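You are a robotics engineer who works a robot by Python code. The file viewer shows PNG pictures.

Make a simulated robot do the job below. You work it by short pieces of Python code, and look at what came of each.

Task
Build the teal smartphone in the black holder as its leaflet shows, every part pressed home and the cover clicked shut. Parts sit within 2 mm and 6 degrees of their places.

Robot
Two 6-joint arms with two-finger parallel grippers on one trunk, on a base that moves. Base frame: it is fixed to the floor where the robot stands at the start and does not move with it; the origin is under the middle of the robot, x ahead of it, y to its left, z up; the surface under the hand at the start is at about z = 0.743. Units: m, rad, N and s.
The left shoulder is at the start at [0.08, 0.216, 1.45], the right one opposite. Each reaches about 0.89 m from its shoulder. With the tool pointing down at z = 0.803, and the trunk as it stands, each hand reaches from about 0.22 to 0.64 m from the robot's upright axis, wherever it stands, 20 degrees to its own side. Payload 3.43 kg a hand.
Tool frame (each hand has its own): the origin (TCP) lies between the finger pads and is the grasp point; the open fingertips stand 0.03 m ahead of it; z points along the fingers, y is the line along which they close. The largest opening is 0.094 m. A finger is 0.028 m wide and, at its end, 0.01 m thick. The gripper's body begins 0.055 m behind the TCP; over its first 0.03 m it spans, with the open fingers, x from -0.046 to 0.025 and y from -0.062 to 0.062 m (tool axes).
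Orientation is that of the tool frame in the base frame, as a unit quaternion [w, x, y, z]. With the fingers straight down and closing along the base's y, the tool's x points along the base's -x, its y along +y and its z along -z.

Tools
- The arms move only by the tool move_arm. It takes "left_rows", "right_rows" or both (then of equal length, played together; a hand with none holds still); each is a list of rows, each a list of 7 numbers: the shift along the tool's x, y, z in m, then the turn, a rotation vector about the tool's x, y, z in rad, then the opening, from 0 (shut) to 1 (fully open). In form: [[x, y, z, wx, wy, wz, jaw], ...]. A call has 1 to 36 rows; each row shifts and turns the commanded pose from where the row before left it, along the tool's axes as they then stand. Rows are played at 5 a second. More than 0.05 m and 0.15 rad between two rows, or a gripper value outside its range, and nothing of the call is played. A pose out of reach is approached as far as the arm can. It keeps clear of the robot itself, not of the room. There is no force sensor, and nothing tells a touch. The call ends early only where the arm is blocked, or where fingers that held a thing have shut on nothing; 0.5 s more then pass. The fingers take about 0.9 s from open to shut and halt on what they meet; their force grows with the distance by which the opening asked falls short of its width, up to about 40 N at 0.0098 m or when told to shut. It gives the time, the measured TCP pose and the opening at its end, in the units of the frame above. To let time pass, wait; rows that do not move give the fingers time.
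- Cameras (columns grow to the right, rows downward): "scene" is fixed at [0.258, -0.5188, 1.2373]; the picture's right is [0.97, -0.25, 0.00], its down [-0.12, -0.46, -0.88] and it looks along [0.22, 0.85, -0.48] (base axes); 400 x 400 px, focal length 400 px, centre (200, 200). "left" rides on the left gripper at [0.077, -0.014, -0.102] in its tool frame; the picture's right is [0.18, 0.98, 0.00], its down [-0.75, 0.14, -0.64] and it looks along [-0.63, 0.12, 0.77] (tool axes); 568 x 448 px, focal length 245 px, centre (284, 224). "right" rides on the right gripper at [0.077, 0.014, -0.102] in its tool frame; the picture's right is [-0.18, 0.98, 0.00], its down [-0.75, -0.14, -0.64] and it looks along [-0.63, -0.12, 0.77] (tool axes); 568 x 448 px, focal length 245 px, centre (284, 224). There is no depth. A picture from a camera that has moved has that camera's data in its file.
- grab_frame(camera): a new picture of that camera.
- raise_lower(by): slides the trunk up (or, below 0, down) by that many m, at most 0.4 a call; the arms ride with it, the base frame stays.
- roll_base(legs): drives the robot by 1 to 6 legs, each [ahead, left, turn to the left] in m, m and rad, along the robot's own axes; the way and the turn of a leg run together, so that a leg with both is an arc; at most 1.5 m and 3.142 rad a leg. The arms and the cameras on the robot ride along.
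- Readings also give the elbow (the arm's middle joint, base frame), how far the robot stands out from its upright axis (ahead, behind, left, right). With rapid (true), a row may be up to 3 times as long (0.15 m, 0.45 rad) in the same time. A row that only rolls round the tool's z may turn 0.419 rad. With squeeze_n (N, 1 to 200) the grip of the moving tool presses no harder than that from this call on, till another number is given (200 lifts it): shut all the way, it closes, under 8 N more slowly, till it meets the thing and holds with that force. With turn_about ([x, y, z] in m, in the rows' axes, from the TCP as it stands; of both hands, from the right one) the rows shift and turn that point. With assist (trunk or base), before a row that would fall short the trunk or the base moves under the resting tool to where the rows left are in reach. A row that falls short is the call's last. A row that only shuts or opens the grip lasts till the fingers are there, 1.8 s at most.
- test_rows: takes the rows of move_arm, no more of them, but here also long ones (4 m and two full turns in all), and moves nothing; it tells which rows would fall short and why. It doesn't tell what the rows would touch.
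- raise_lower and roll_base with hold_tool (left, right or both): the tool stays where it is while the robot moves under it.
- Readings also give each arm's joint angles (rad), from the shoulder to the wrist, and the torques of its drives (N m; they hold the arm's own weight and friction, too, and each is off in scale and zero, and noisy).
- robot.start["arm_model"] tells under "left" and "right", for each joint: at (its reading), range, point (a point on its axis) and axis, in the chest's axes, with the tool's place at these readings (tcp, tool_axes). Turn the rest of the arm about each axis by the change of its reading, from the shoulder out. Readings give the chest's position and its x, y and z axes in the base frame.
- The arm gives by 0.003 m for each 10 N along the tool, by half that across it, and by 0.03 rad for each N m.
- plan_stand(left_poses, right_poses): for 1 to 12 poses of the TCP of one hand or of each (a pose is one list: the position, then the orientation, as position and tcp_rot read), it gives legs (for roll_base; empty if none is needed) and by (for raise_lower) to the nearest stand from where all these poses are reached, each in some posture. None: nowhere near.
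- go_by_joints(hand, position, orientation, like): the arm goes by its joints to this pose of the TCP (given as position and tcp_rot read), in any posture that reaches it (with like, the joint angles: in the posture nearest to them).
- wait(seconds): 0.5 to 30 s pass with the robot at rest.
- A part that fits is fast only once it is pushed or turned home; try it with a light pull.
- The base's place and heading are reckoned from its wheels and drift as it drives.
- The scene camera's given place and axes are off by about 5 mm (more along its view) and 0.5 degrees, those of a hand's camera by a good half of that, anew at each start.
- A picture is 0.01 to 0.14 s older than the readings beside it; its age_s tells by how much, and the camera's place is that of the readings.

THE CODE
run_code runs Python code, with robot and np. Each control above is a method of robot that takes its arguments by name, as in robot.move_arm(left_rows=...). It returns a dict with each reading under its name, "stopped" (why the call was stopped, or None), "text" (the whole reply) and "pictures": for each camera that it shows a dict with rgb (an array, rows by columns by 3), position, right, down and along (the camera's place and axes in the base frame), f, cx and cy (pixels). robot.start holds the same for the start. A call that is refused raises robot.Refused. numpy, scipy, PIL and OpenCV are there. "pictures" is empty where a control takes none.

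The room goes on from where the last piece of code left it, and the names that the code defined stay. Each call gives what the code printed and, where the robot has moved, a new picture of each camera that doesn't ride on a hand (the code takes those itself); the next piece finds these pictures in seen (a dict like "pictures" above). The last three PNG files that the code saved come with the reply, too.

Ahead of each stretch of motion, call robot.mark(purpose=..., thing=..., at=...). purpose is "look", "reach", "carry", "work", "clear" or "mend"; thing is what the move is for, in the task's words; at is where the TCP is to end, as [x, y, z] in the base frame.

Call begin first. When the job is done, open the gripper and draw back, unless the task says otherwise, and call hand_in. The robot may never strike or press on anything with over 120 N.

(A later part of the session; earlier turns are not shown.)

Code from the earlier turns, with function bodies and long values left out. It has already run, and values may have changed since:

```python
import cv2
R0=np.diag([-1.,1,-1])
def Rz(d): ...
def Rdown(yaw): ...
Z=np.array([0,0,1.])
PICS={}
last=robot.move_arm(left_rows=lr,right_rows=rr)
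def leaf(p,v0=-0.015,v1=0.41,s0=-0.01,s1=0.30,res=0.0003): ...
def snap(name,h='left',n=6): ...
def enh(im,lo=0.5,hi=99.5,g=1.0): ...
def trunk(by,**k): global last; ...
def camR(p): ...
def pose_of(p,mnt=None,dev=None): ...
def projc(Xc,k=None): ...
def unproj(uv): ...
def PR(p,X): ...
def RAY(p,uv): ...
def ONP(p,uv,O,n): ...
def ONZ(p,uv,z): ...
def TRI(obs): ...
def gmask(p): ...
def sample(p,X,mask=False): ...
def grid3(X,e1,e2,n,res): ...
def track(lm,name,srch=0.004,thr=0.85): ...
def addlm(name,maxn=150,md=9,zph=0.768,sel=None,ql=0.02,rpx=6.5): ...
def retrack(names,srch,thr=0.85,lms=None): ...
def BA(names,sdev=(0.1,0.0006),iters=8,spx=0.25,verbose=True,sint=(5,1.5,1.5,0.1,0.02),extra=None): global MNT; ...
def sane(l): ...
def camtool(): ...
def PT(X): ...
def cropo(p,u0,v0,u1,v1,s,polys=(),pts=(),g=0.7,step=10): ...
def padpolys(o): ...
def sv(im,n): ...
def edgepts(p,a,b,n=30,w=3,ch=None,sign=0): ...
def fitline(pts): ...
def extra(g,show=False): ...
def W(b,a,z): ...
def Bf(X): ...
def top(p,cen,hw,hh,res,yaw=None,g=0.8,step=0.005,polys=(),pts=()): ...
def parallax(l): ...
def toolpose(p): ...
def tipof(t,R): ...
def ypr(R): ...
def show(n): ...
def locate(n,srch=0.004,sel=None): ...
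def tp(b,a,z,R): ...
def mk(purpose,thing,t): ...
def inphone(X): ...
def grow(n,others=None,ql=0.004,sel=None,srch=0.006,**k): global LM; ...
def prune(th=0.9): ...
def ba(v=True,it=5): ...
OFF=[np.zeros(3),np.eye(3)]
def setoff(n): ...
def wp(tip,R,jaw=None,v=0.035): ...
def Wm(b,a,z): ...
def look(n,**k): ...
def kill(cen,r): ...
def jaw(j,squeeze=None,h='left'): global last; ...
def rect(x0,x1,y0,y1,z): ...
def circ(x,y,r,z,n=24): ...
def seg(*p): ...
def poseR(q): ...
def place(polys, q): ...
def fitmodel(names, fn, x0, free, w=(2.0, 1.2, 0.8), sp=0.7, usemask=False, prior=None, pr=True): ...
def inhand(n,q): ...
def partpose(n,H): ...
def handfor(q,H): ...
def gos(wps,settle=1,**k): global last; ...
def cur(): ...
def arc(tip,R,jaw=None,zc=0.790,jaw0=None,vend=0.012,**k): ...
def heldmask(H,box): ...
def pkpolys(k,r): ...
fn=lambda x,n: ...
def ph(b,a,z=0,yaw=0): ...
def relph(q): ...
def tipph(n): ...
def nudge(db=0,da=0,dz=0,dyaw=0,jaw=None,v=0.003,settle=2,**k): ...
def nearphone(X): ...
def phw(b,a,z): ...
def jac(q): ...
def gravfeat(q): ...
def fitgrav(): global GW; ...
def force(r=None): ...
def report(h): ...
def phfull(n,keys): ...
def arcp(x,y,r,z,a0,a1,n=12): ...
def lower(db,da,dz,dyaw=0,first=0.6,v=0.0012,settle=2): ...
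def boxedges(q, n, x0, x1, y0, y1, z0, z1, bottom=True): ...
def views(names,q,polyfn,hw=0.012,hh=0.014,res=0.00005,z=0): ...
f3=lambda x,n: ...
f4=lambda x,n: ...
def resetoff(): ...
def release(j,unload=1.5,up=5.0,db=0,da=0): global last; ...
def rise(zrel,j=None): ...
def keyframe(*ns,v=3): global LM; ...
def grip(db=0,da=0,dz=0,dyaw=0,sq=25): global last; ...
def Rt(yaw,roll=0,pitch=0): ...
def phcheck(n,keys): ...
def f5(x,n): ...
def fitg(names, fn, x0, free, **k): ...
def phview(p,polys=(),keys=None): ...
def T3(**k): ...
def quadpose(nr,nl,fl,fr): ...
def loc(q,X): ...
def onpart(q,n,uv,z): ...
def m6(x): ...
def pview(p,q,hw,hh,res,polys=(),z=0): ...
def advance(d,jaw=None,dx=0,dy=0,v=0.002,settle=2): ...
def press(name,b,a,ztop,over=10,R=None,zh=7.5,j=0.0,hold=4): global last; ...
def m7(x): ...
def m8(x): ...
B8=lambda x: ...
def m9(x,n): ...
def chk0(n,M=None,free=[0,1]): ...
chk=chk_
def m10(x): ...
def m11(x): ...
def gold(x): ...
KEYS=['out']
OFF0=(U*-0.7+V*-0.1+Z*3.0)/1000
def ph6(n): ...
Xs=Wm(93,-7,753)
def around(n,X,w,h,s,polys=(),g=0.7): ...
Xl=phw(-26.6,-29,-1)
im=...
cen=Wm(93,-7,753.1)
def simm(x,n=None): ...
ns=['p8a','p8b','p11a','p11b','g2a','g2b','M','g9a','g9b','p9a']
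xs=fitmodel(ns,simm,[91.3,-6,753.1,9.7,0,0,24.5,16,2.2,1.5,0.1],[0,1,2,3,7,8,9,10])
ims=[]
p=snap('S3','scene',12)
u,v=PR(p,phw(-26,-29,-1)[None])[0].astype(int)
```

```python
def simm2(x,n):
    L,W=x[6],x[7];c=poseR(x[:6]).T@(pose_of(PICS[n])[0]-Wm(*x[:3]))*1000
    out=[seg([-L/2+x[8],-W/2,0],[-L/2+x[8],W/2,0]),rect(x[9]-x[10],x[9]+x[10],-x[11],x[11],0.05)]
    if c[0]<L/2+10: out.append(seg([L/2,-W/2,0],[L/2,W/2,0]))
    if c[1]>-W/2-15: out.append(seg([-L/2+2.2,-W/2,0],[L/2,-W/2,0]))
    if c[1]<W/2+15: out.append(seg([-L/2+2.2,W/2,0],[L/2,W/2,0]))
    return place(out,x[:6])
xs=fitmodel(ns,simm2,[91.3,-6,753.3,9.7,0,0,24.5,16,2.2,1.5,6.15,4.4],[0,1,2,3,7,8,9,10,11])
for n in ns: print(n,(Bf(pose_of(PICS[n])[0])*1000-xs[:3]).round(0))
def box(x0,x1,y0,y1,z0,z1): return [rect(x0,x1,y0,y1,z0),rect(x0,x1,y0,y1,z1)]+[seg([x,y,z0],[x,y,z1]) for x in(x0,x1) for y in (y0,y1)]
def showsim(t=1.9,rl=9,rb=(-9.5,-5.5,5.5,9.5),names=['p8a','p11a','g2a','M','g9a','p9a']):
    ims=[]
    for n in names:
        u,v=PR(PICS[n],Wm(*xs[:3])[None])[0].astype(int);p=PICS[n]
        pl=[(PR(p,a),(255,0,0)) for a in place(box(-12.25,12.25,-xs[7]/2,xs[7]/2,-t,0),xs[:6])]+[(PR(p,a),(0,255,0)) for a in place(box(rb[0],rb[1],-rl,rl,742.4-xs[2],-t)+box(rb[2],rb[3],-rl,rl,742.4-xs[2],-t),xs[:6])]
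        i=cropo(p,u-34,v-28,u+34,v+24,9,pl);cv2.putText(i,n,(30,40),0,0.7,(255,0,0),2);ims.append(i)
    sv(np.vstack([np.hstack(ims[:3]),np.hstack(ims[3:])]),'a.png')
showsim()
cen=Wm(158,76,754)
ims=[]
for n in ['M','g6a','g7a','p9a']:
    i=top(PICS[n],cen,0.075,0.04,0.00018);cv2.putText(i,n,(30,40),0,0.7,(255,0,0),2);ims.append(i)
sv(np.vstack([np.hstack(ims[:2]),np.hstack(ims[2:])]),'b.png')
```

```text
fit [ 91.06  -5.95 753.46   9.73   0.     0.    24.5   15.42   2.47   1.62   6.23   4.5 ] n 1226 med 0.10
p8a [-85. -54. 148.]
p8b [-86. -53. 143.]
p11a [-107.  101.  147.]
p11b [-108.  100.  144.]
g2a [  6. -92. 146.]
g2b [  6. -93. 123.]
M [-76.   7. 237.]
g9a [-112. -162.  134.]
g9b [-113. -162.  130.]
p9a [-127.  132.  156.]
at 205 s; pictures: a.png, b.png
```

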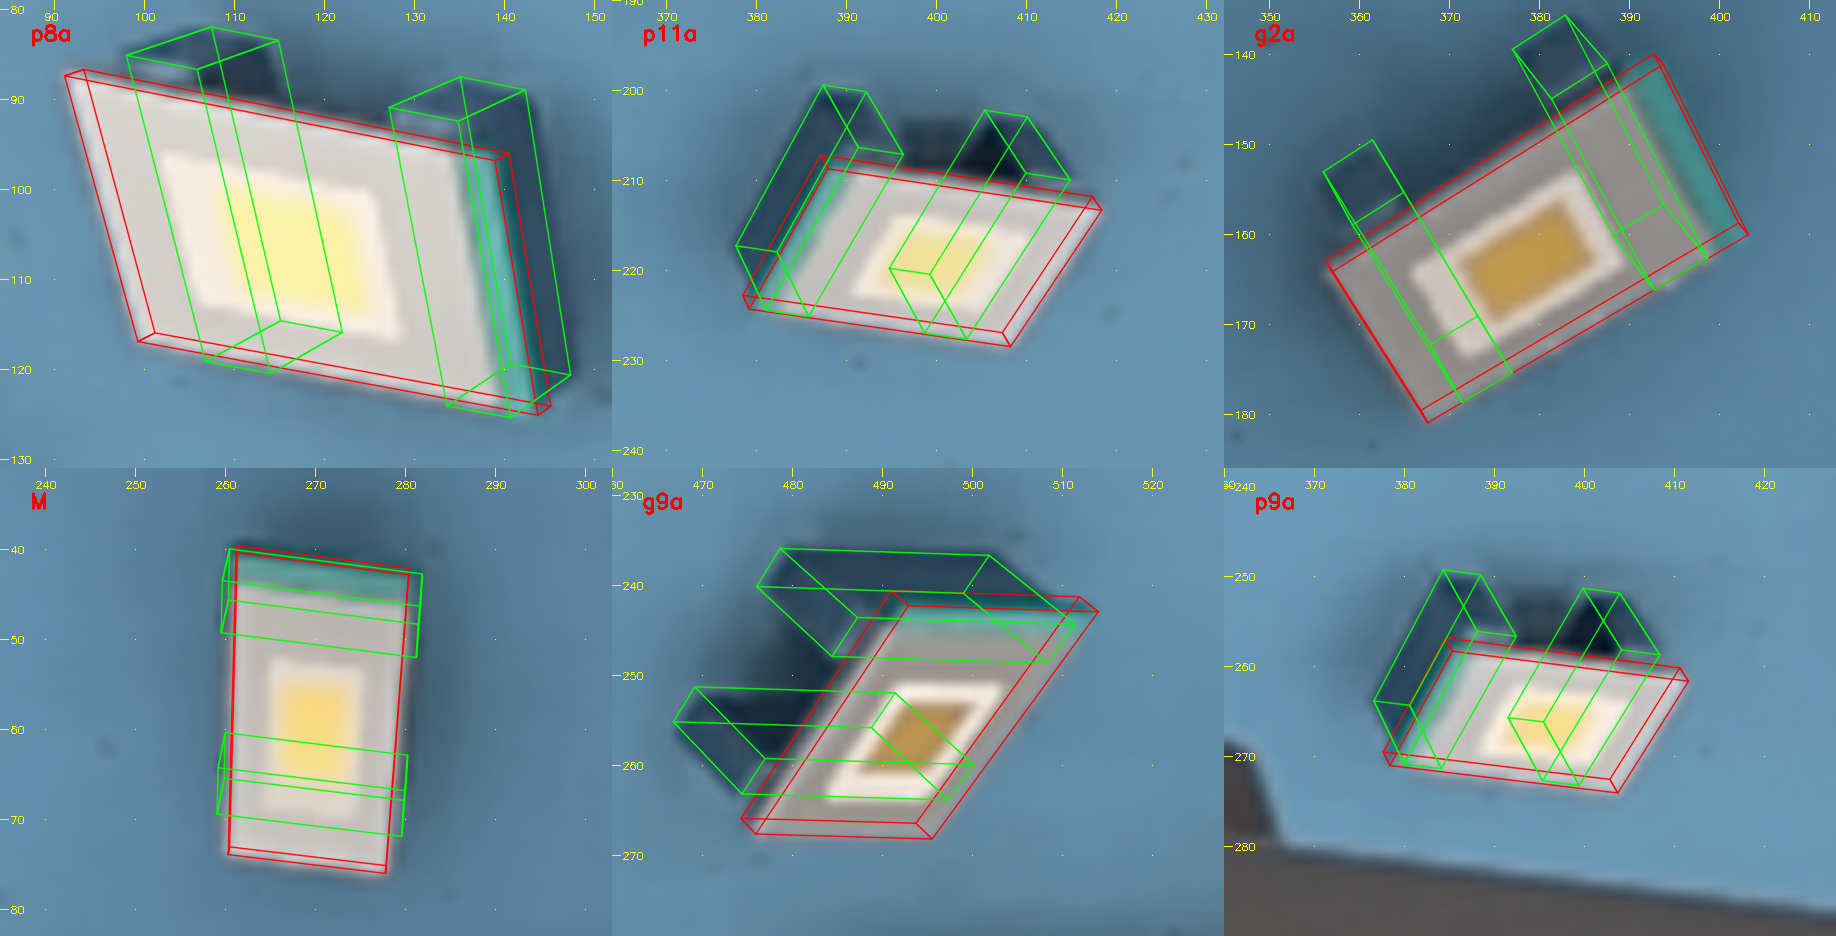

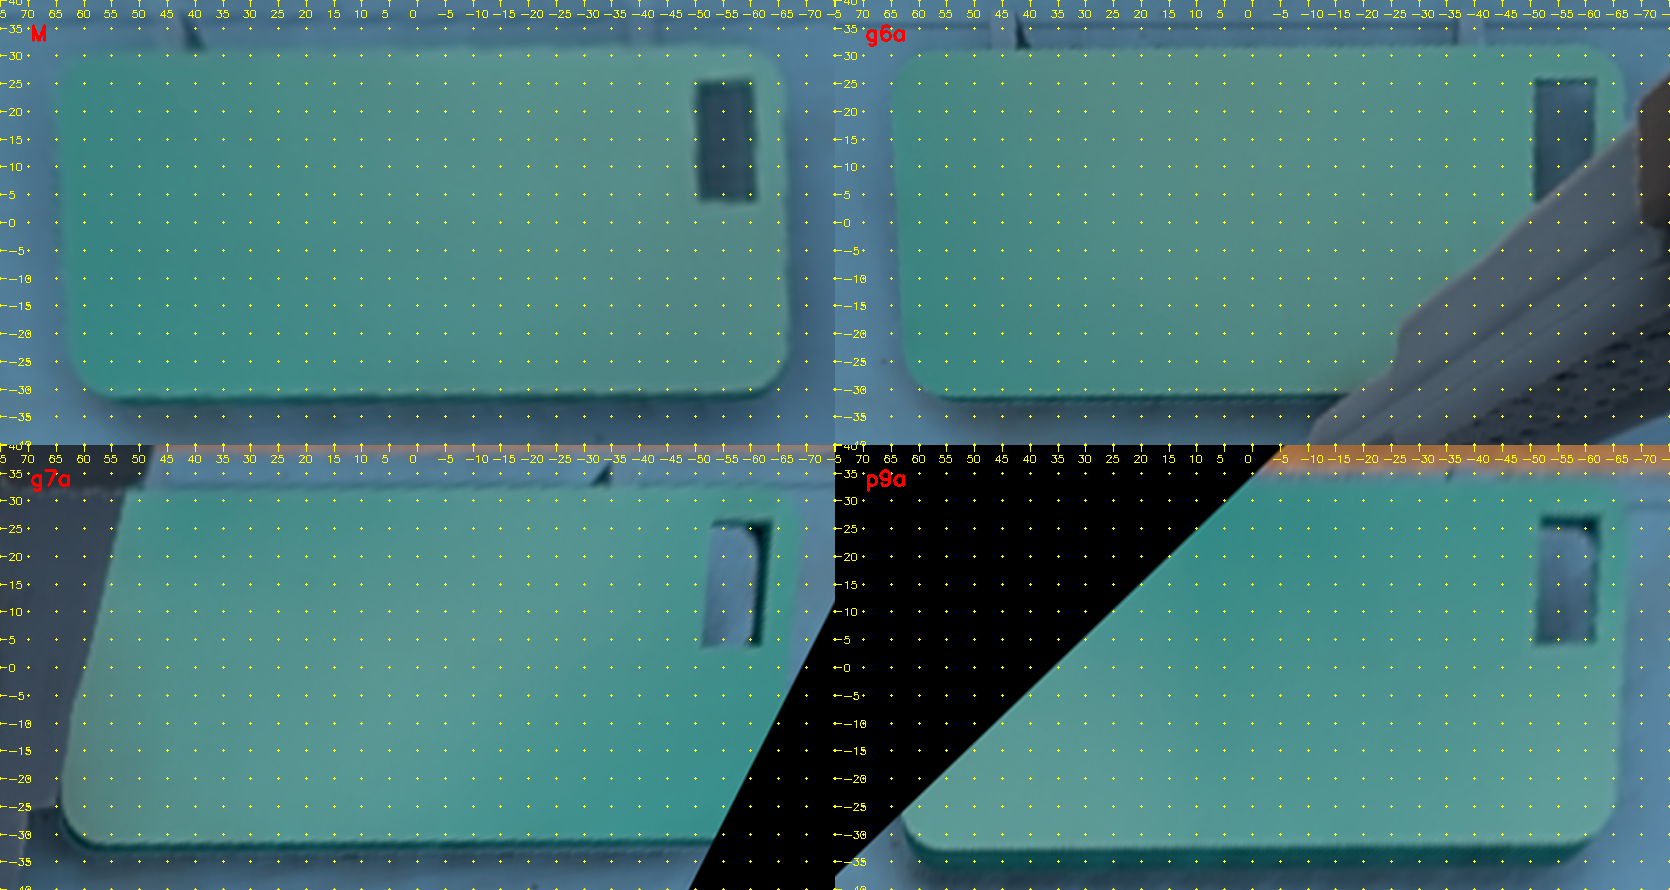

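```python
def railm(x,n):
    t,rl,r0,r1,r2,r3,zb=x;c=poseR(xs[:6]).T@(pose_of(PICS[n])[0]-Wm(*xs[:3]))*1000;s=np.sign(c[1]);out=[]
    for a,b in((r0,r1),(r2,r3)):
        out+=[seg([a,s*rl,-t],[b,s*rl,-t]),seg([a,s*rl,zb],[b,s*rl,zb]),seg([b,s*rl,zb],[b,s*rl,-t])]
    if c[0]<-20: out+=[seg([r0,-rl,zb],[r0,rl,zb]),seg([r0,-s*rl,zb],[r0,-s*rl,-t-3])]
    return place(out,xs[:6])
xr=fitmodel(['p8a','p8b','p8c','p11a','p11b','g2a','g2b','g9a','g9b','p9a'],railm,[1.9,9,-9.5,-5.5,5.5,9.5,-11],range(7),w=(1.0,0.8,0.6),sp=0.4)
def rrect(hx,hy,r,z,n=5):
    P=[]
    for cx,cy,a0 in((hx-r,hy-r,0),(-hx+r,hy-r,90),(-hx+r,-hy+r,180),(hx-r,-hy+r,270)):
        for a in np.radians(np.linspace(a0,a0+90,n+1)): P.append([cx+r*np.cos(a),cy+r*np.sin(a),z])
    return np.array(P+[P[0]])
def covm(x,n=None): return place([rrect(x[6],x[7],x[8],0),rect(x[9],x[10],x[11],x[12],0)],x[:6])
nc=['M','g6a','g6b','g7a','p9a','p11a','p8a','g10a','g11a']
def showcov(x,names):
    ims=[]
    for n in names:
        i=pview(PICS[n],x[:6],0.075,0.04,0.00018,covm(x));cv2.putText(i,n,(30,40),0,0.7,(255,0,0),2);ims.append(i)
    sv(np.vstack([np.hstack(ims[k:k+2]) for k in range(0,len(ims),2)]),'b.png')
xc=fitmodel(nc,covm,[157.5,75.5,756.5,10.3,0,0,30,65.3,8,3,24.5,-60.5,-49.5],[0,1,2,3,6,7,8,9,10,11,12],w=(3,2,1.2,0.8),usemask=True)
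showcov(xc,['M','g6a','g7a','p9a','p8a','g11a'])
```

```text
fit [  2.68   8.85 -10.23  -5.49   6.55  10.5  -10.73] n 1075 med 0.14
fit [157.48  74.69 755.14  10.14   0.     0.    31.08  65.04   8.04   2.91  25.61 -59.98 -49.21] n 1941 med 0.17
at 205 s; pictures: b.png
```

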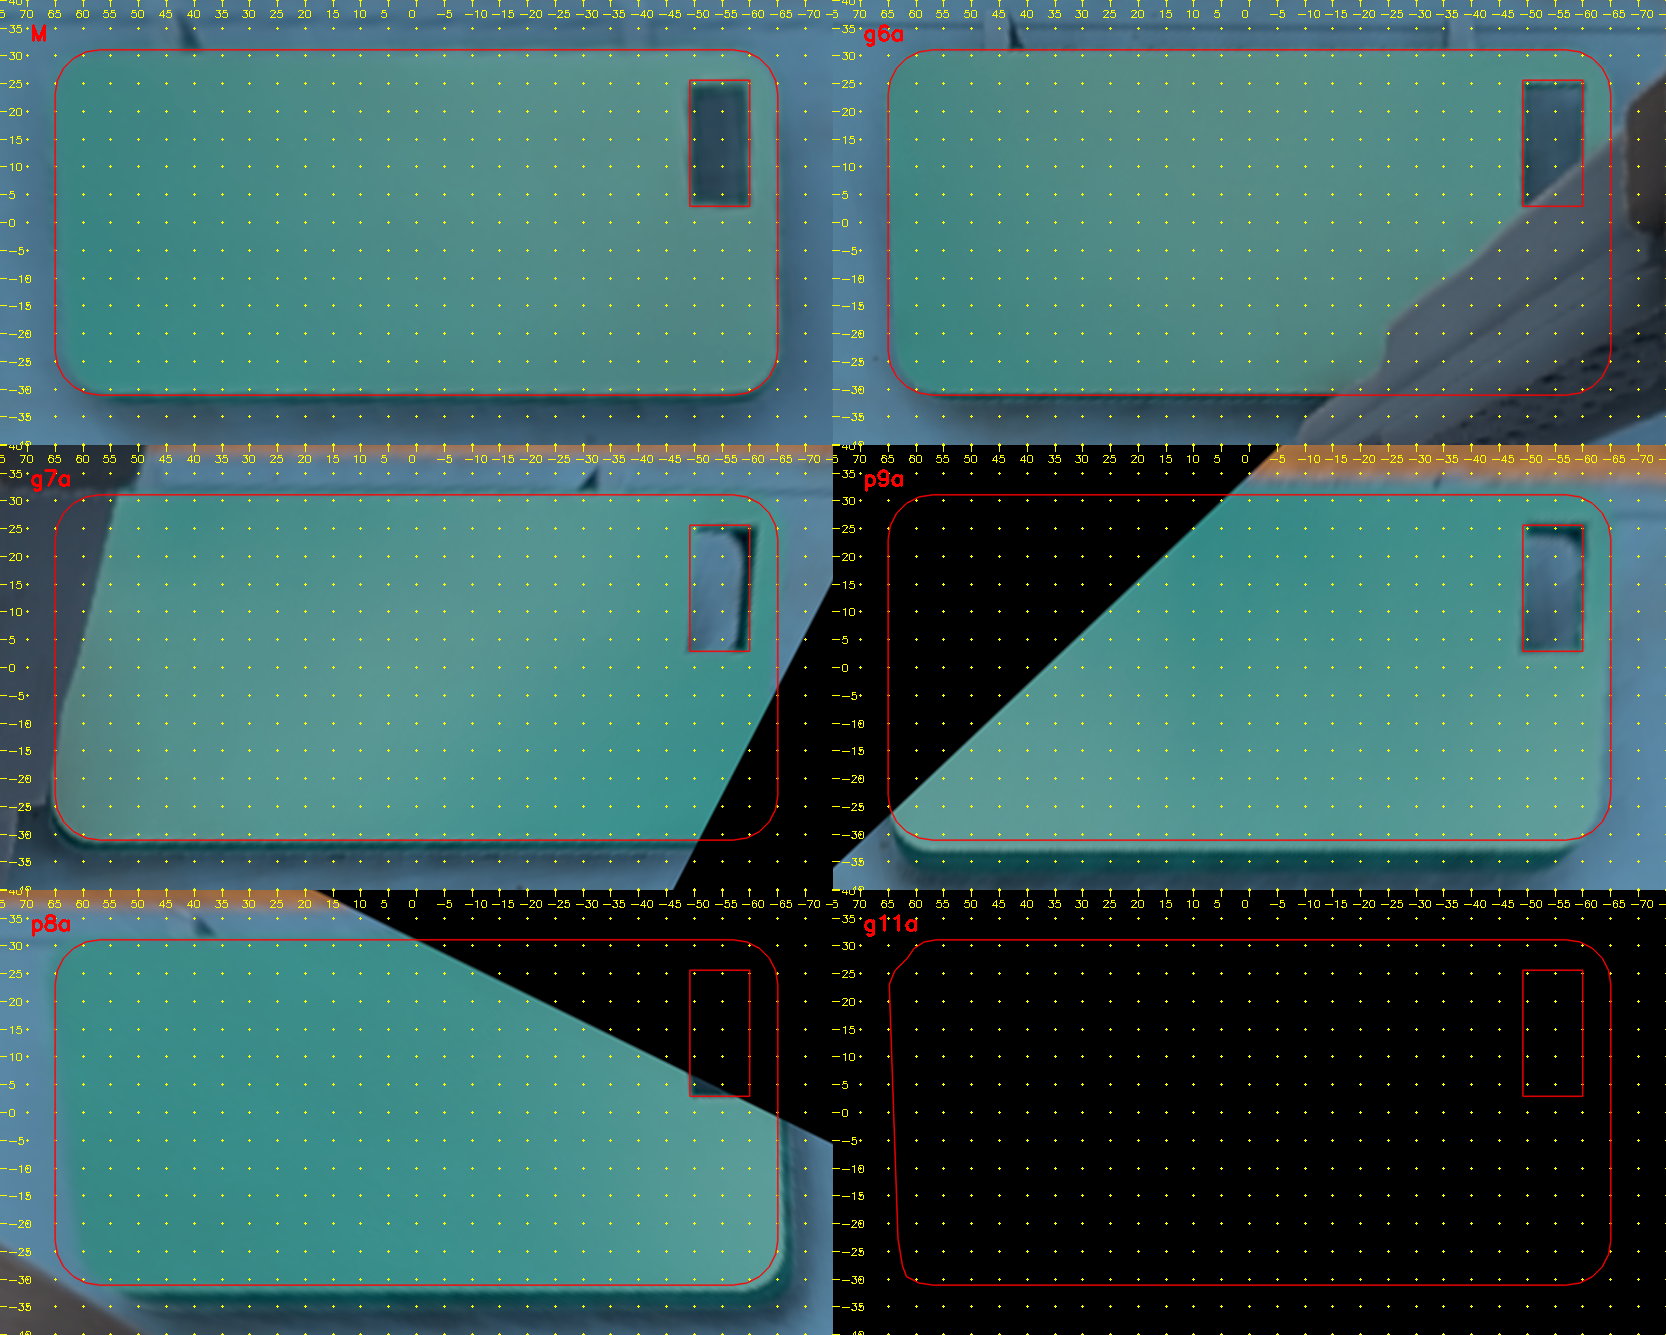

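```python
nc=['M','g6a','g6b','g7a','p9a','p11a','p8a','g10a','g9a']
xc=fitmodel(nc,covm,[156.5,74.8,756.0,10.3,0,-3,30,65.3,8,3,24.5,-60.0,-49.5],range(13),w=(3,2,1.2,0.8),usemask=True)
showcov(xc,['M','g6a','g7a','p9a','p8a','g10a'])
for n in nc: print(n,(Bf(pose_of(PICS[n])[0])*1000-xc[:3]).round(0))
```

```text
fit [157.56  74.74 754.31  10.19  -0.08  -4.94  29.64  65.09   8.22   3.32  23.93 -59.95 -49.17] n 2802 med 0.09
M [-142.  -74.  236.]
g6a [-94. -11. 154.]
g6b [-94.  -8. 149.]
g7a [-103.   84.  124.]
p9a [-193.   52.  156.]
p11a [-173.   20.  146.]
p8a [-152. -134.  147.]
g10a [-131.  148.  124.]
g9a [-178. -242.  133.]
at 205 s; pictures: b.png
```

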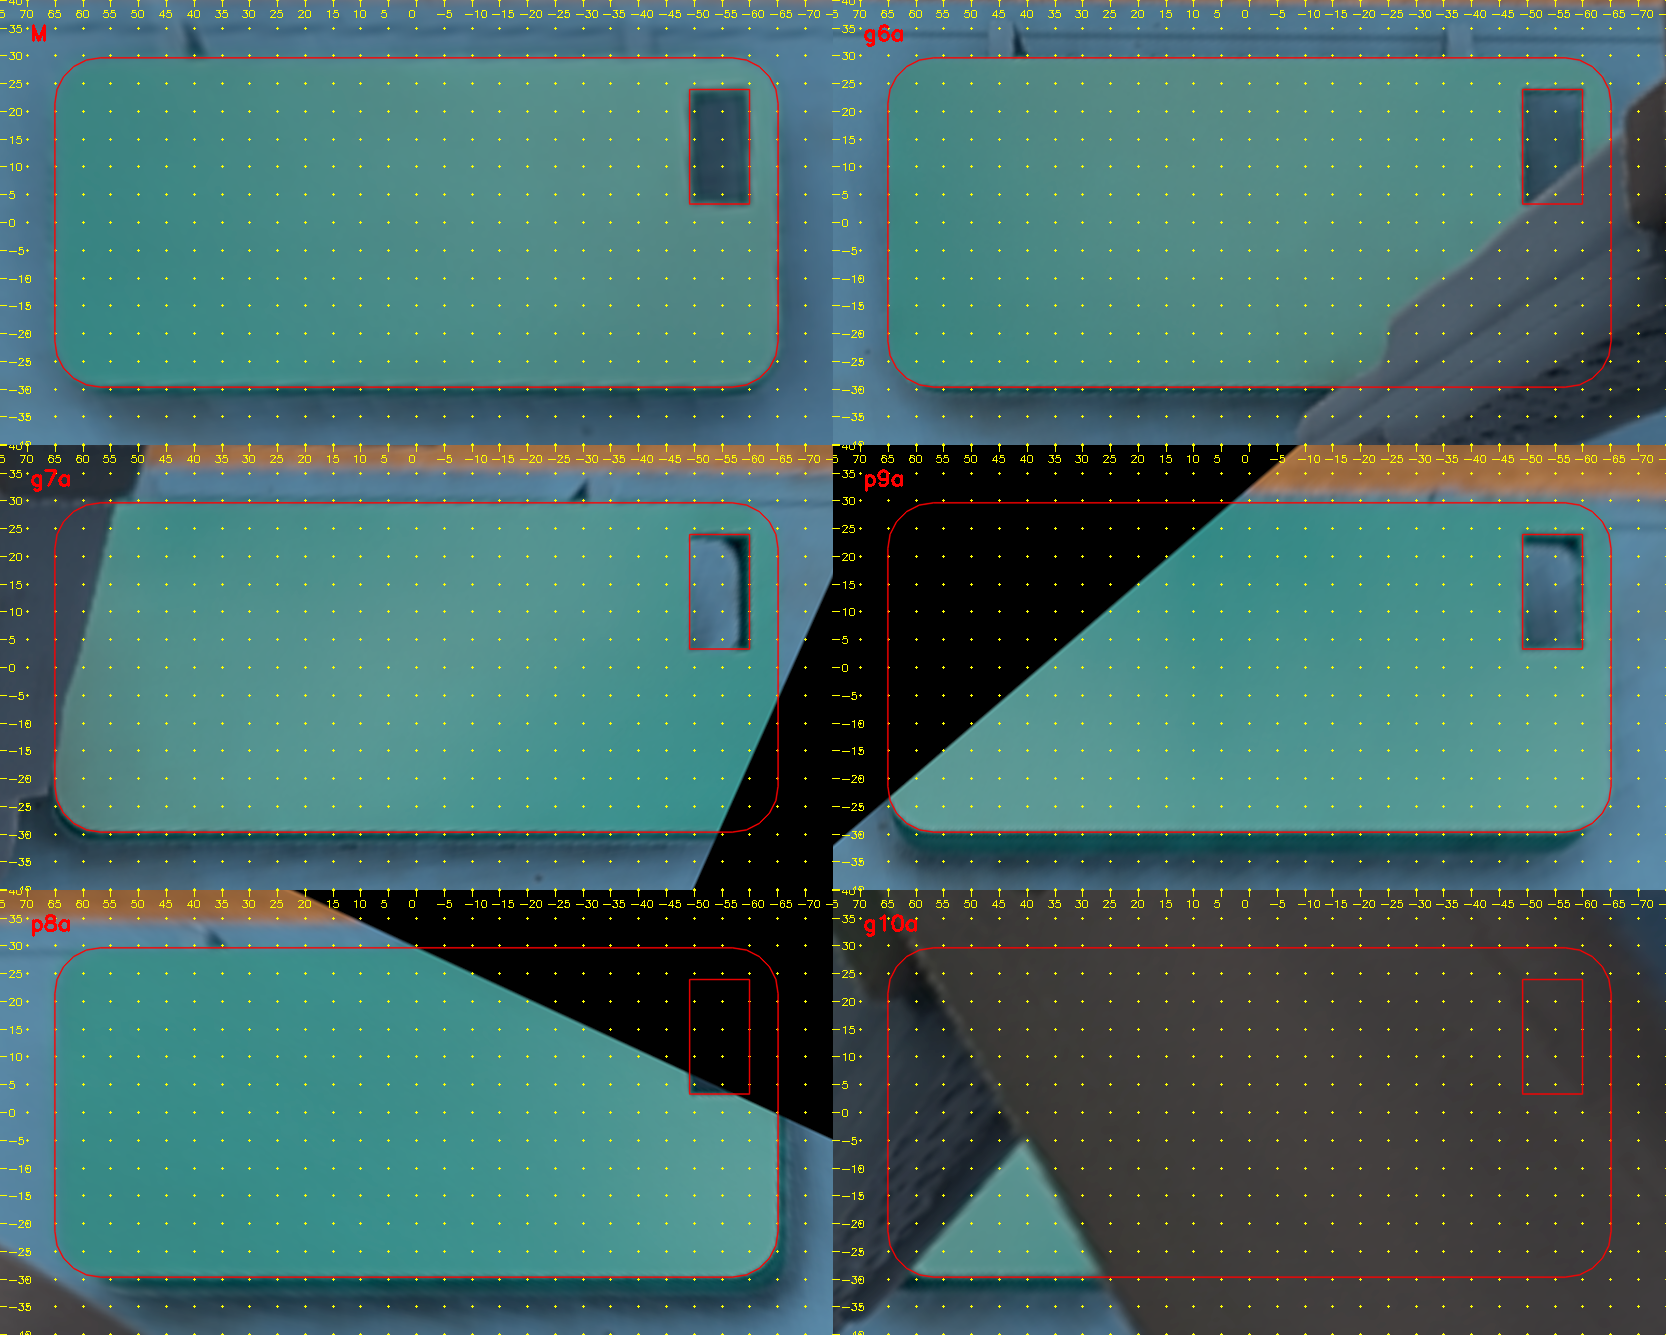

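```python
t,R=cur()
mk('clear','flex cable',t+Z*0.035)
jaw(0.235)
print(last['left_opening'])
if last['left_opening']>0.012:
    OFFk=[OFF[0].copy(),OFF[1].copy()];print(OFF[0]*1000,OFF0*1000);resetoff()
    tip=Wm(72.8,-5.95,756.0)
    mk('reach','SIM tray',tip+Z*0.0256)
    arc(tip,Rdown(9.7),0.235,zc=0.782,settle=2)
    p=look('g12a')
    sv(cv2.resize(p['rgb'],None,fx=2.5,fy=2.5,interpolation=cv2.INTER_CUBIC),'a.png')
    u,v=PR(p,Wm(*xs[:3])[None])[0].astype(int)
    pl=[(PR(p,a),(255,0,0)) for a in place(box(-12.25,12.25,-xs[7]/2,xs[7]/2,-2,0),xs[:6])]
    sv(np.hstack([cropo(p,u-45,v-50,u+45,v+30,9,pl),cropo(p,u-45,v-50,u+45,v+30,9)]),'b.png')
```

```text
left t=206.1 pos [0.4509 0.1808 0.7972] err mm [-0.6 -0.7  3. ] open 0.0218 stopped None F(b,a,z) [0.1 0.  0.3] chest [-0.0005, -0.0008, 1.3342]
0.0218
[-0.6731 -0.2165  3.    ] [-0.6731 -0.2165  3.    ]
left t=210.2 pos [0.5284 0.1735 0.7862] err mm [-2.   0.8  3.2] open 0.0218 stopped None F(b,a,z) [-0.6 -0.   0.4] chest [-0.0006, -0.0008, 1.3342]
g12a tip(b,a,z) mm [ 72.21  -5.04 755.8 ] yaw,roll,pitch [ 9.68  0.05 -0.28] | true-cmd [-1.29  0.81  2.8 ] [ 0.17 -0.22  0.14]
   landmarks 46 dev [0.01 0.11 0.08] [ 0.82  0.14 -0.49]
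at 210 s; pictures: scene, a.png, b.png
```

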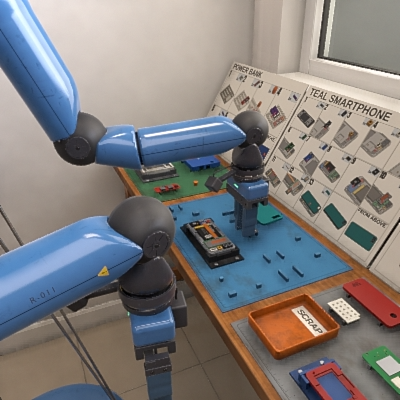

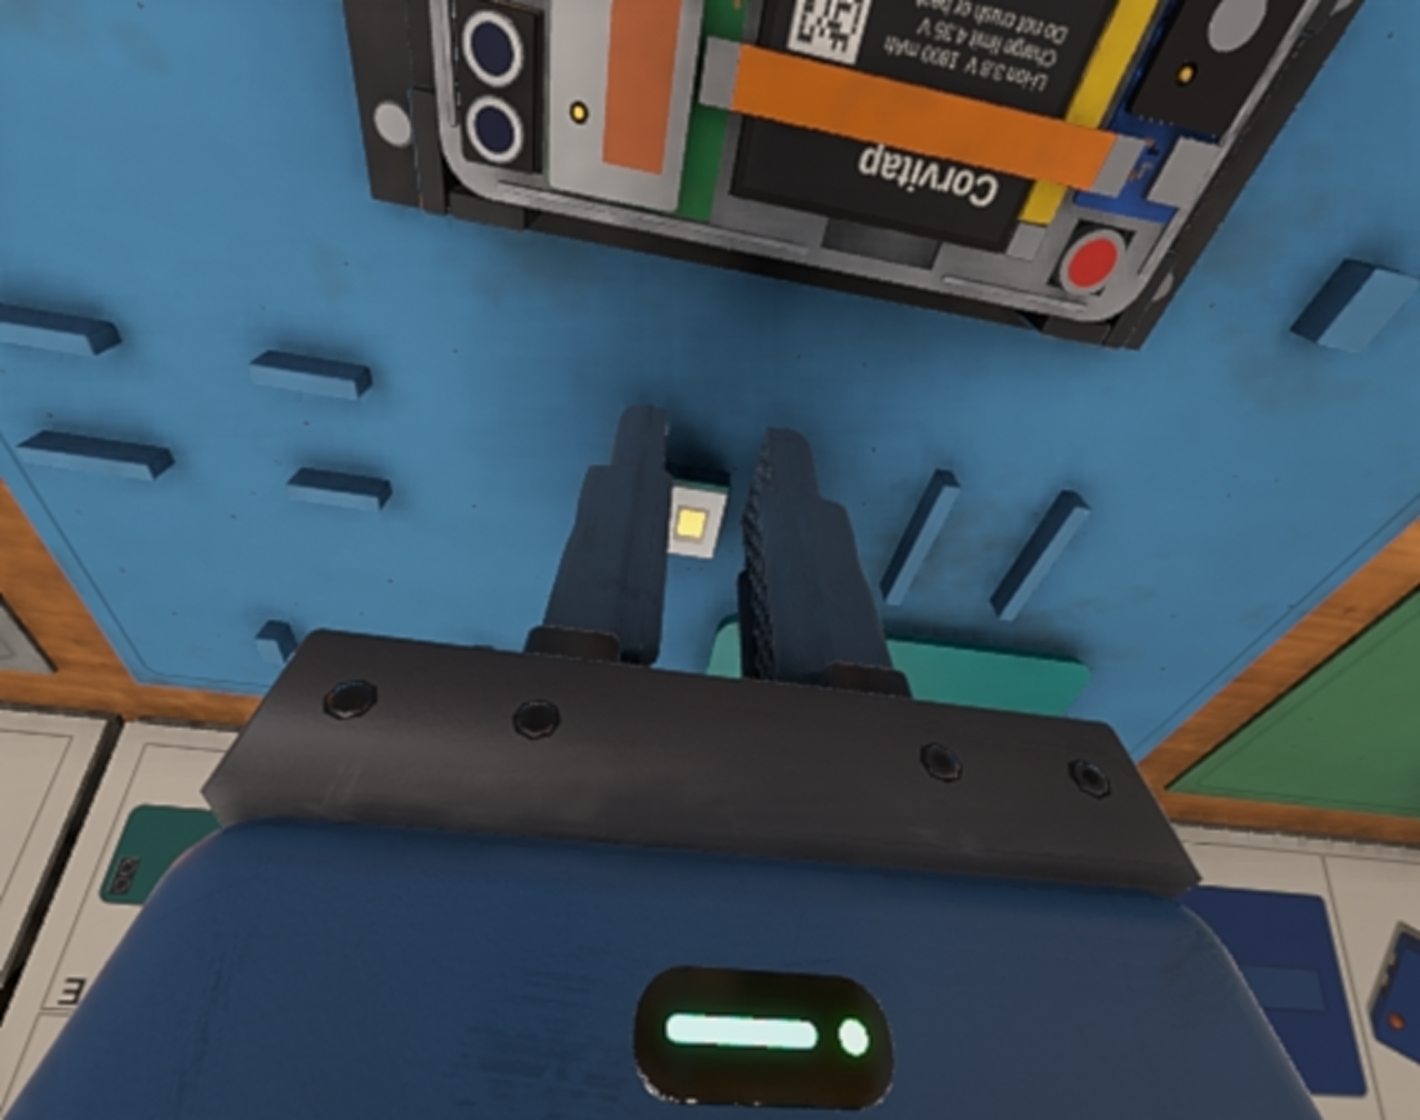

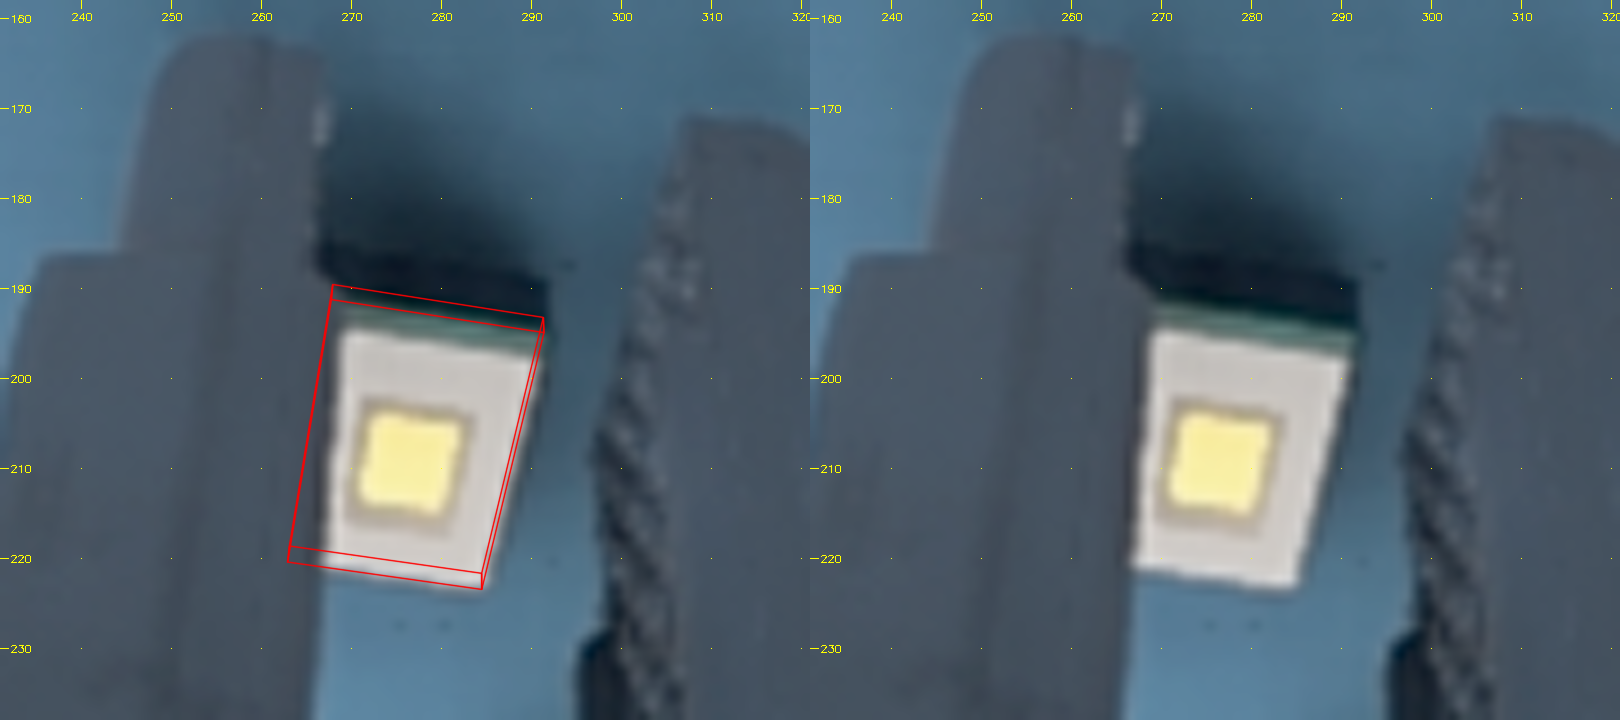

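```python
keyframe('g12a',v=1)
p=PICS['g12a'];t,R=toolpose(p);tp=tipof(t,R);M=R@R0.T
o=last['left_opening']*500
pl=[(PR(p,tp+(rect(-14,14,s*o,s*(o+10),-0.3)/1000)@M.T),(0,255,0)) for s in(1,-1)]
sv(cropo(p,230,150,335,235,10,pl),'a.png')
def simm3(x,n):
    if n[:3] in('g12','p12'):
        L,W=x[6],x[7]
        return place([seg([-L/2+x[8],-4,0],[-L/2+x[8],W/2,0]),seg([L/2,-2,0],[L/2,W/2,0]),seg([-L/2+2.2,W/2,0],[L/2,W/2,0])],x[:6])
    return simm2(x,n)
print(fitmodel(ns+['g12a'],simm3,xs,[0,1,2,3,7,8,9,10,11]))
print(fitmodel(['g12a'],simm3,xs,[0,1,3]))
def chipm(x,n): return place([rect(x[6]-x[7],x[6]+x[7],-x[8],x[8],0)],x[:6])
xch=fitmodel(['p8a','p11a','g2a','g2b','M','g9a','g9b','g12a'],chipm,list(xs[:6])+[1.2,3.8,3.1],[1,2,6,7,8],w=(1.0,0.8,0.6),sp=0.4)
QP=phcheck('g12a',KEYS)
sv(phview(p),'b.png')
```

```text
K [244.9026 284.0142 223.9556   0.       0.    ] +- [0.0198 0.0428 0.0446 0.     0.    ]
mount deg [ 0.15 -0.11  0.12] +- [0.04 0.04 0.03] mm [ 0.86 -1.12 -0.11] +- [0.13 0.23 0.38]
g12a 65 med px 0.19 [-0.03  0.11  0.09] [ 0.86  0.27 -0.38]
g12a tip(b,a,z) mm [ 72.25  -5.   755.88] yaw,roll,pitch [ 9.69  0.01 -0.27] | true-cmd [-1.25  0.85  2.88] [ 0.13 -0.22  0.15]
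fit [ 91.05  -5.94 753.45   9.7    0.     0.    24.5   15.47   2.46   1.62   6.23   4.49] n 1280 med 0.10
[ 91.0532  -5.9433 753.4477   9.7047   0.       0.      24.5     15.4681   2.4591   1.6151   6.2292   4.4923]
fit [ 91.05  -5.8  753.46   9.62   0.     0.    24.5   15.42   2.47   1.62   6.23   4.5 ] n 57 med 0.05
[ 91.0504  -5.7991 753.4644   9.6154   0.       0.      24.5     15.4195   2.4702   1.6211   6.231    4.4961]
fit [ 91.06  -5.96 753.64   9.73   0.     0.     0.94   3.93   3.08] n 464 med 0.11
fit [-11.48   0.41 763.13   9.52   0.     0.  ] n 237 med 0.05
at 210 s; pictures: a.png, b.png
```

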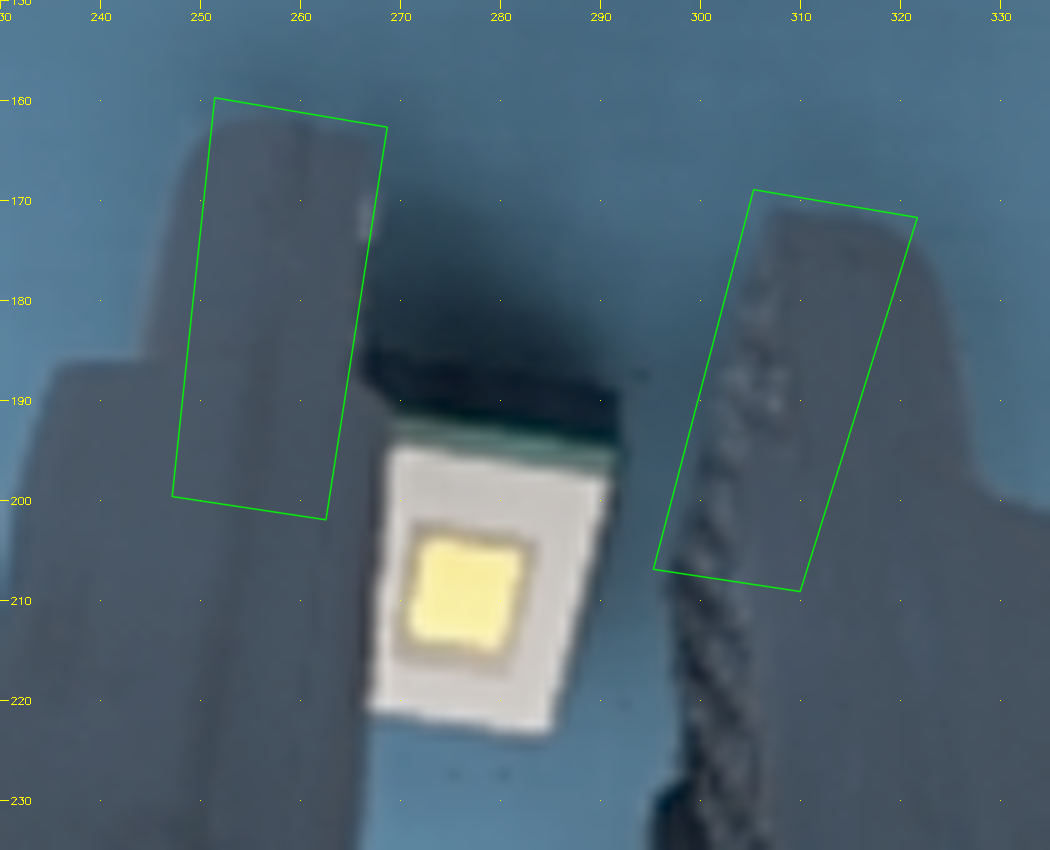

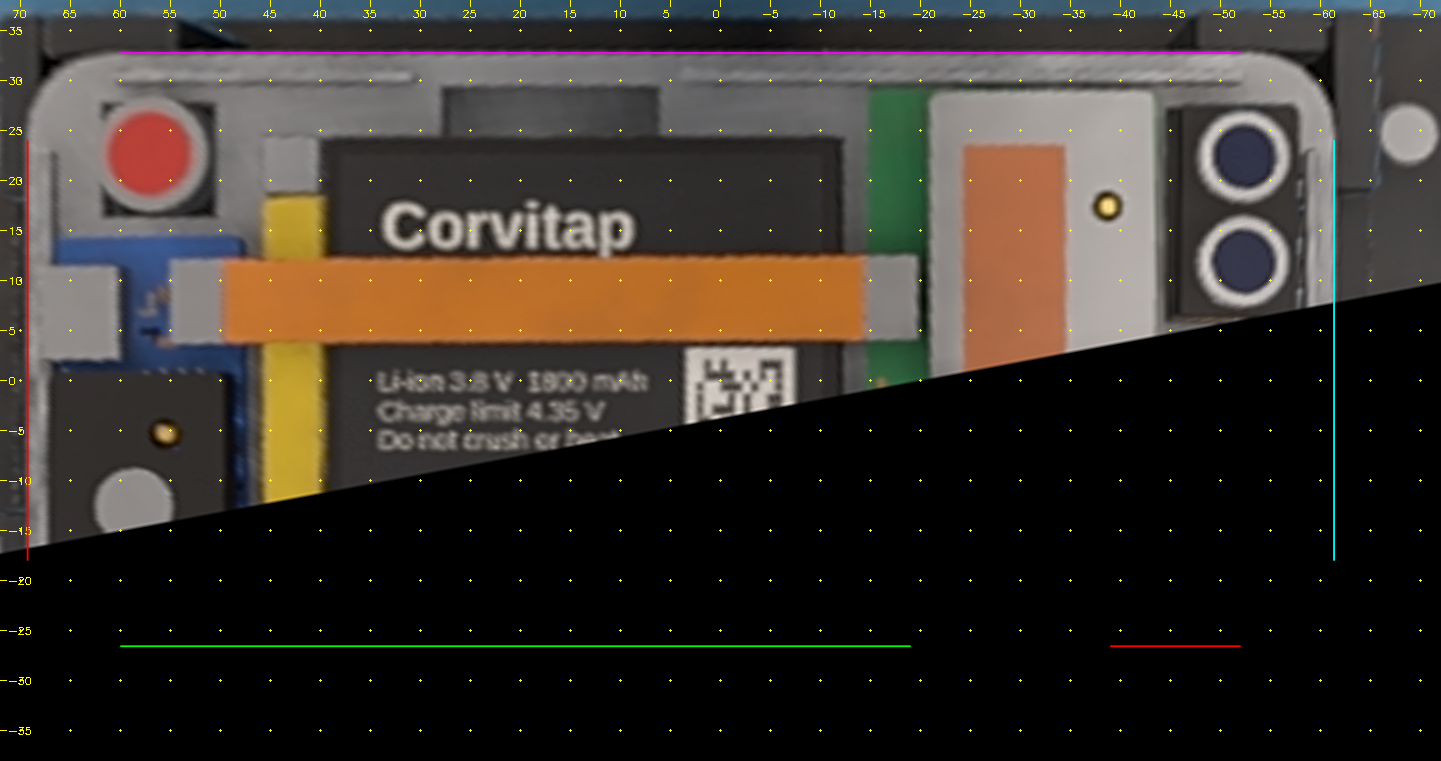

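```python
kill(Wm(*xs[:3]),0.02)
grip(1.1,-0.9,-4.3,0,15)
p=look('g12b')
q=fitmodel(['g12b'],simm3,xs,[0,1,3])
q2=fitmodel(['g12b'],chipm,xch,[0,1],w=(1.5,1.0,0.6),sp=0.4);q2a=fitmodel(['g12a'],chipm,xch,[0,1],w=(1.5,1.0,0.6),sp=0.4)
u,v=PR(p,Wm(*xs[:3])[None])[0].astype(int)
pl=[(PR(p,a),(255,0,0)) for a in place(box(-12.25,12.25,-xs[7]/2,xs[7]/2,-2,0),xs[:6])]
sv(np.hstack([cropo(p,u-45,v-50,u+45,v+30,9,pl),cropo(p,u-45,v-50,u+45,v+30,9)]),'b.png')
```

```text
left t=212.5 pos [0.53   0.1723 0.7834] err mm [-1.6  0.3  4.7] open 0.0156 stopped None F(b,a,z) [-0.3  0.2  0.2] chest [-0.0005, -0.0008, 1.3342]
g12b tip(b,a,z) mm [ 73.74  -6.41 752.15] yaw,roll,pitch [ 9.67  0.05 -0.15] | true-cmd [-0.86  0.34  3.45] [ 0.15 -0.09  0.13]
   landmarks 60 dev [-0.05 -0.03 -0.09] [ 0.36  1.61 -0.06]
fit [ 91.7   -6.12 753.46   8.74   0.     0.    24.5   15.42   2.47   1.62   6.23   4.5 ] n 57 med 0.09
fit [ 91.81  -6.14 753.64   9.73   0.     0.     0.94   3.93   3.08] n 47 med 0.15
fit [ 91.14  -5.89 753.64   9.73   0.     0.     0.94   3.93   3.08] n 62 med 0.25
at 212 s; pictures: scene, b.png
```

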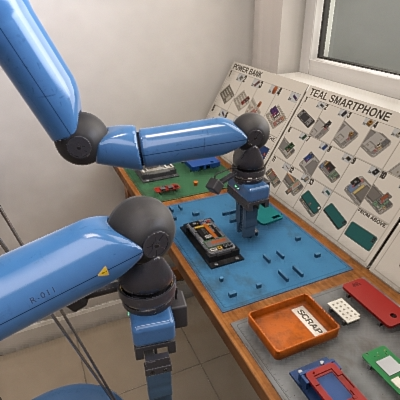

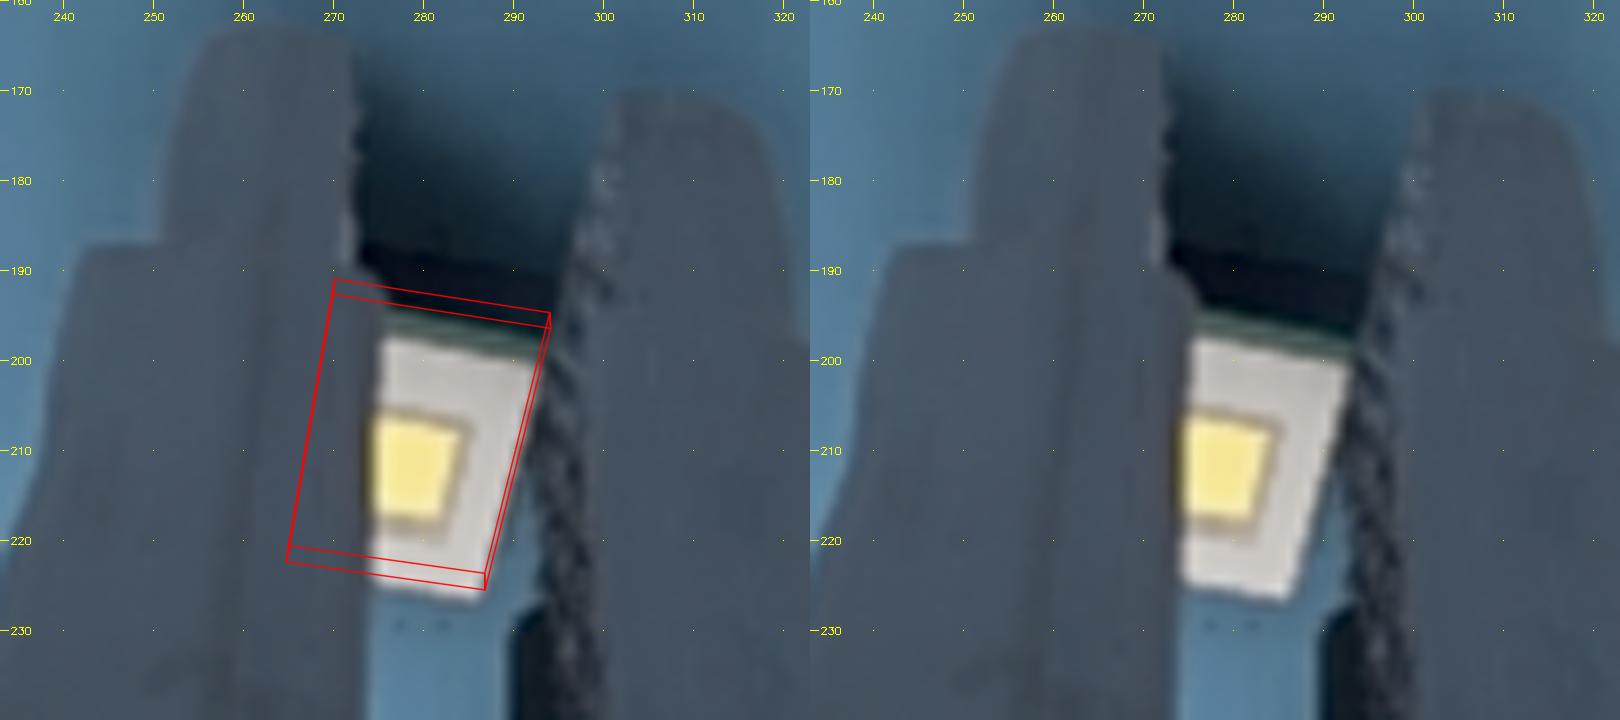

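```python
qs=np.array([91.38,-6.15,753.85,9.3,0,0]);H=inhand('g12b',qs);print(H[0]*1000)
HM=heldmask(H,(-13,13,-9,9,-3,0.5))
def simq(nb,na,nz,pitch,yaw=0):
    # pose of the tray from the place of its nose's top edge (phone frame)
    q=np.r_[ph(nb-12.25*np.cos(np.radians(pitch)),na-12.25*np.sin(np.radians(yaw)),nz+12.25*np.sin(np.radians(pitch)),yaw),0,pitch];return q
def nose(q): return relph(np.r_[Bf(place([np.array([[12.25,0,0]])],q)[0][0])*1000,q[3:]])
qh=simq(-29.0,-29.1,1.0,3.0);print(nose(qh))
tip,R=handfor(qh,H);print(tip,relph(np.r_[Bf(tip)*1000,ypr(R)]))
tipe,Re=handfor(simq(-16.5,-29.1,-0.3,1.0),H)
mk('carry','SIM tray',tipe+Z*0.03)
resetoff();arc(tip,R,0,zc=0.786,settle=2)
SM=[seg([-12.25+xs[8],-1,0],[-12.25+xs[8],xs[7]/2,0]),seg([12.25,0,0],[12.25,xs[7]/2,0]),seg([-10,xs[7]/2,0],[12.25,xs[7]/2,0])]
p=chk('p12a',SM,[0,1,3])
sv(cv2.resize(p['rgb'],None,fx=2.5,fy=2.5,interpolation=cv2.INTER_CUBIC),'a.png')
def slotview(n):
    p=PICS[n];q=fitmodel([n],lambda x,n:place(SM,x),partpose(n,H),[0,1,3],pr=False);print('nose predicted',nose(partpose(n,H)),'seen',nose(q))
    pl=[(PR(p,a),(255,0,0)) for a in place([rect(-12.25,12.25,-xs[7]/2,xs[7]/2,0)],partpose(n,H))]+[(PR(p,a),(0,255,0)) for a in place(box(-26.58,-24.8,-37.45,-20.74,-2.2,0),QP)]
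    sv(np.hstack([cropo(p,250,180,315,250,13,pl),cropo(p,250,180,315,250,13)]),'b.png')
slotview('p12a')
```

```text
[17.6492  0.2708  1.6513]
[-29.  -29.1   1.    0.    0.    3. ]
[0.3924 0.1256 0.764 ] [-58.94 -29.48   0.87   0.37   0.07   2.85]
left t=214.8 pos [0.3931 0.127  0.796 ] err mm [-1.4  0.9  5. ] open 0.0156 stopped None F(b,a,z) [ 0.4 -0.8 -0.6] chest [-0.0007, -0.0009, 1.3342]
p12a tip(b,a,z) mm [-71.   -28.88 764.62] yaw,roll,pitch [ 9.74 -0.31  2.84] | true-cmd [-1.19 -0.09  3.62] [-0.29 -0.03  0.03]
   landmarks 115 dev [-0.03  0.07  0.  ] [ 0.25  0.88 -1.05]
fit [-11.22   0.62 763.13   9.67   0.     0.  ] n 50 med 0.05
   tip [-59.77 -29.53   1.49   0.07  -0.31   2.84] predicted [-42.06 -29.23   2.27  -0.3   -0.38   2.98]
   seen [-41.84 -29.16   2.27   0.1   -0.38   2.98]
nose predicted [-29.82 -29.3    1.63  -0.3   -0.38   2.98] seen [-29.6  -29.14   1.63   0.1   -0.38   2.98]
at 215 s; pictures: scene, a.png, b.png
```

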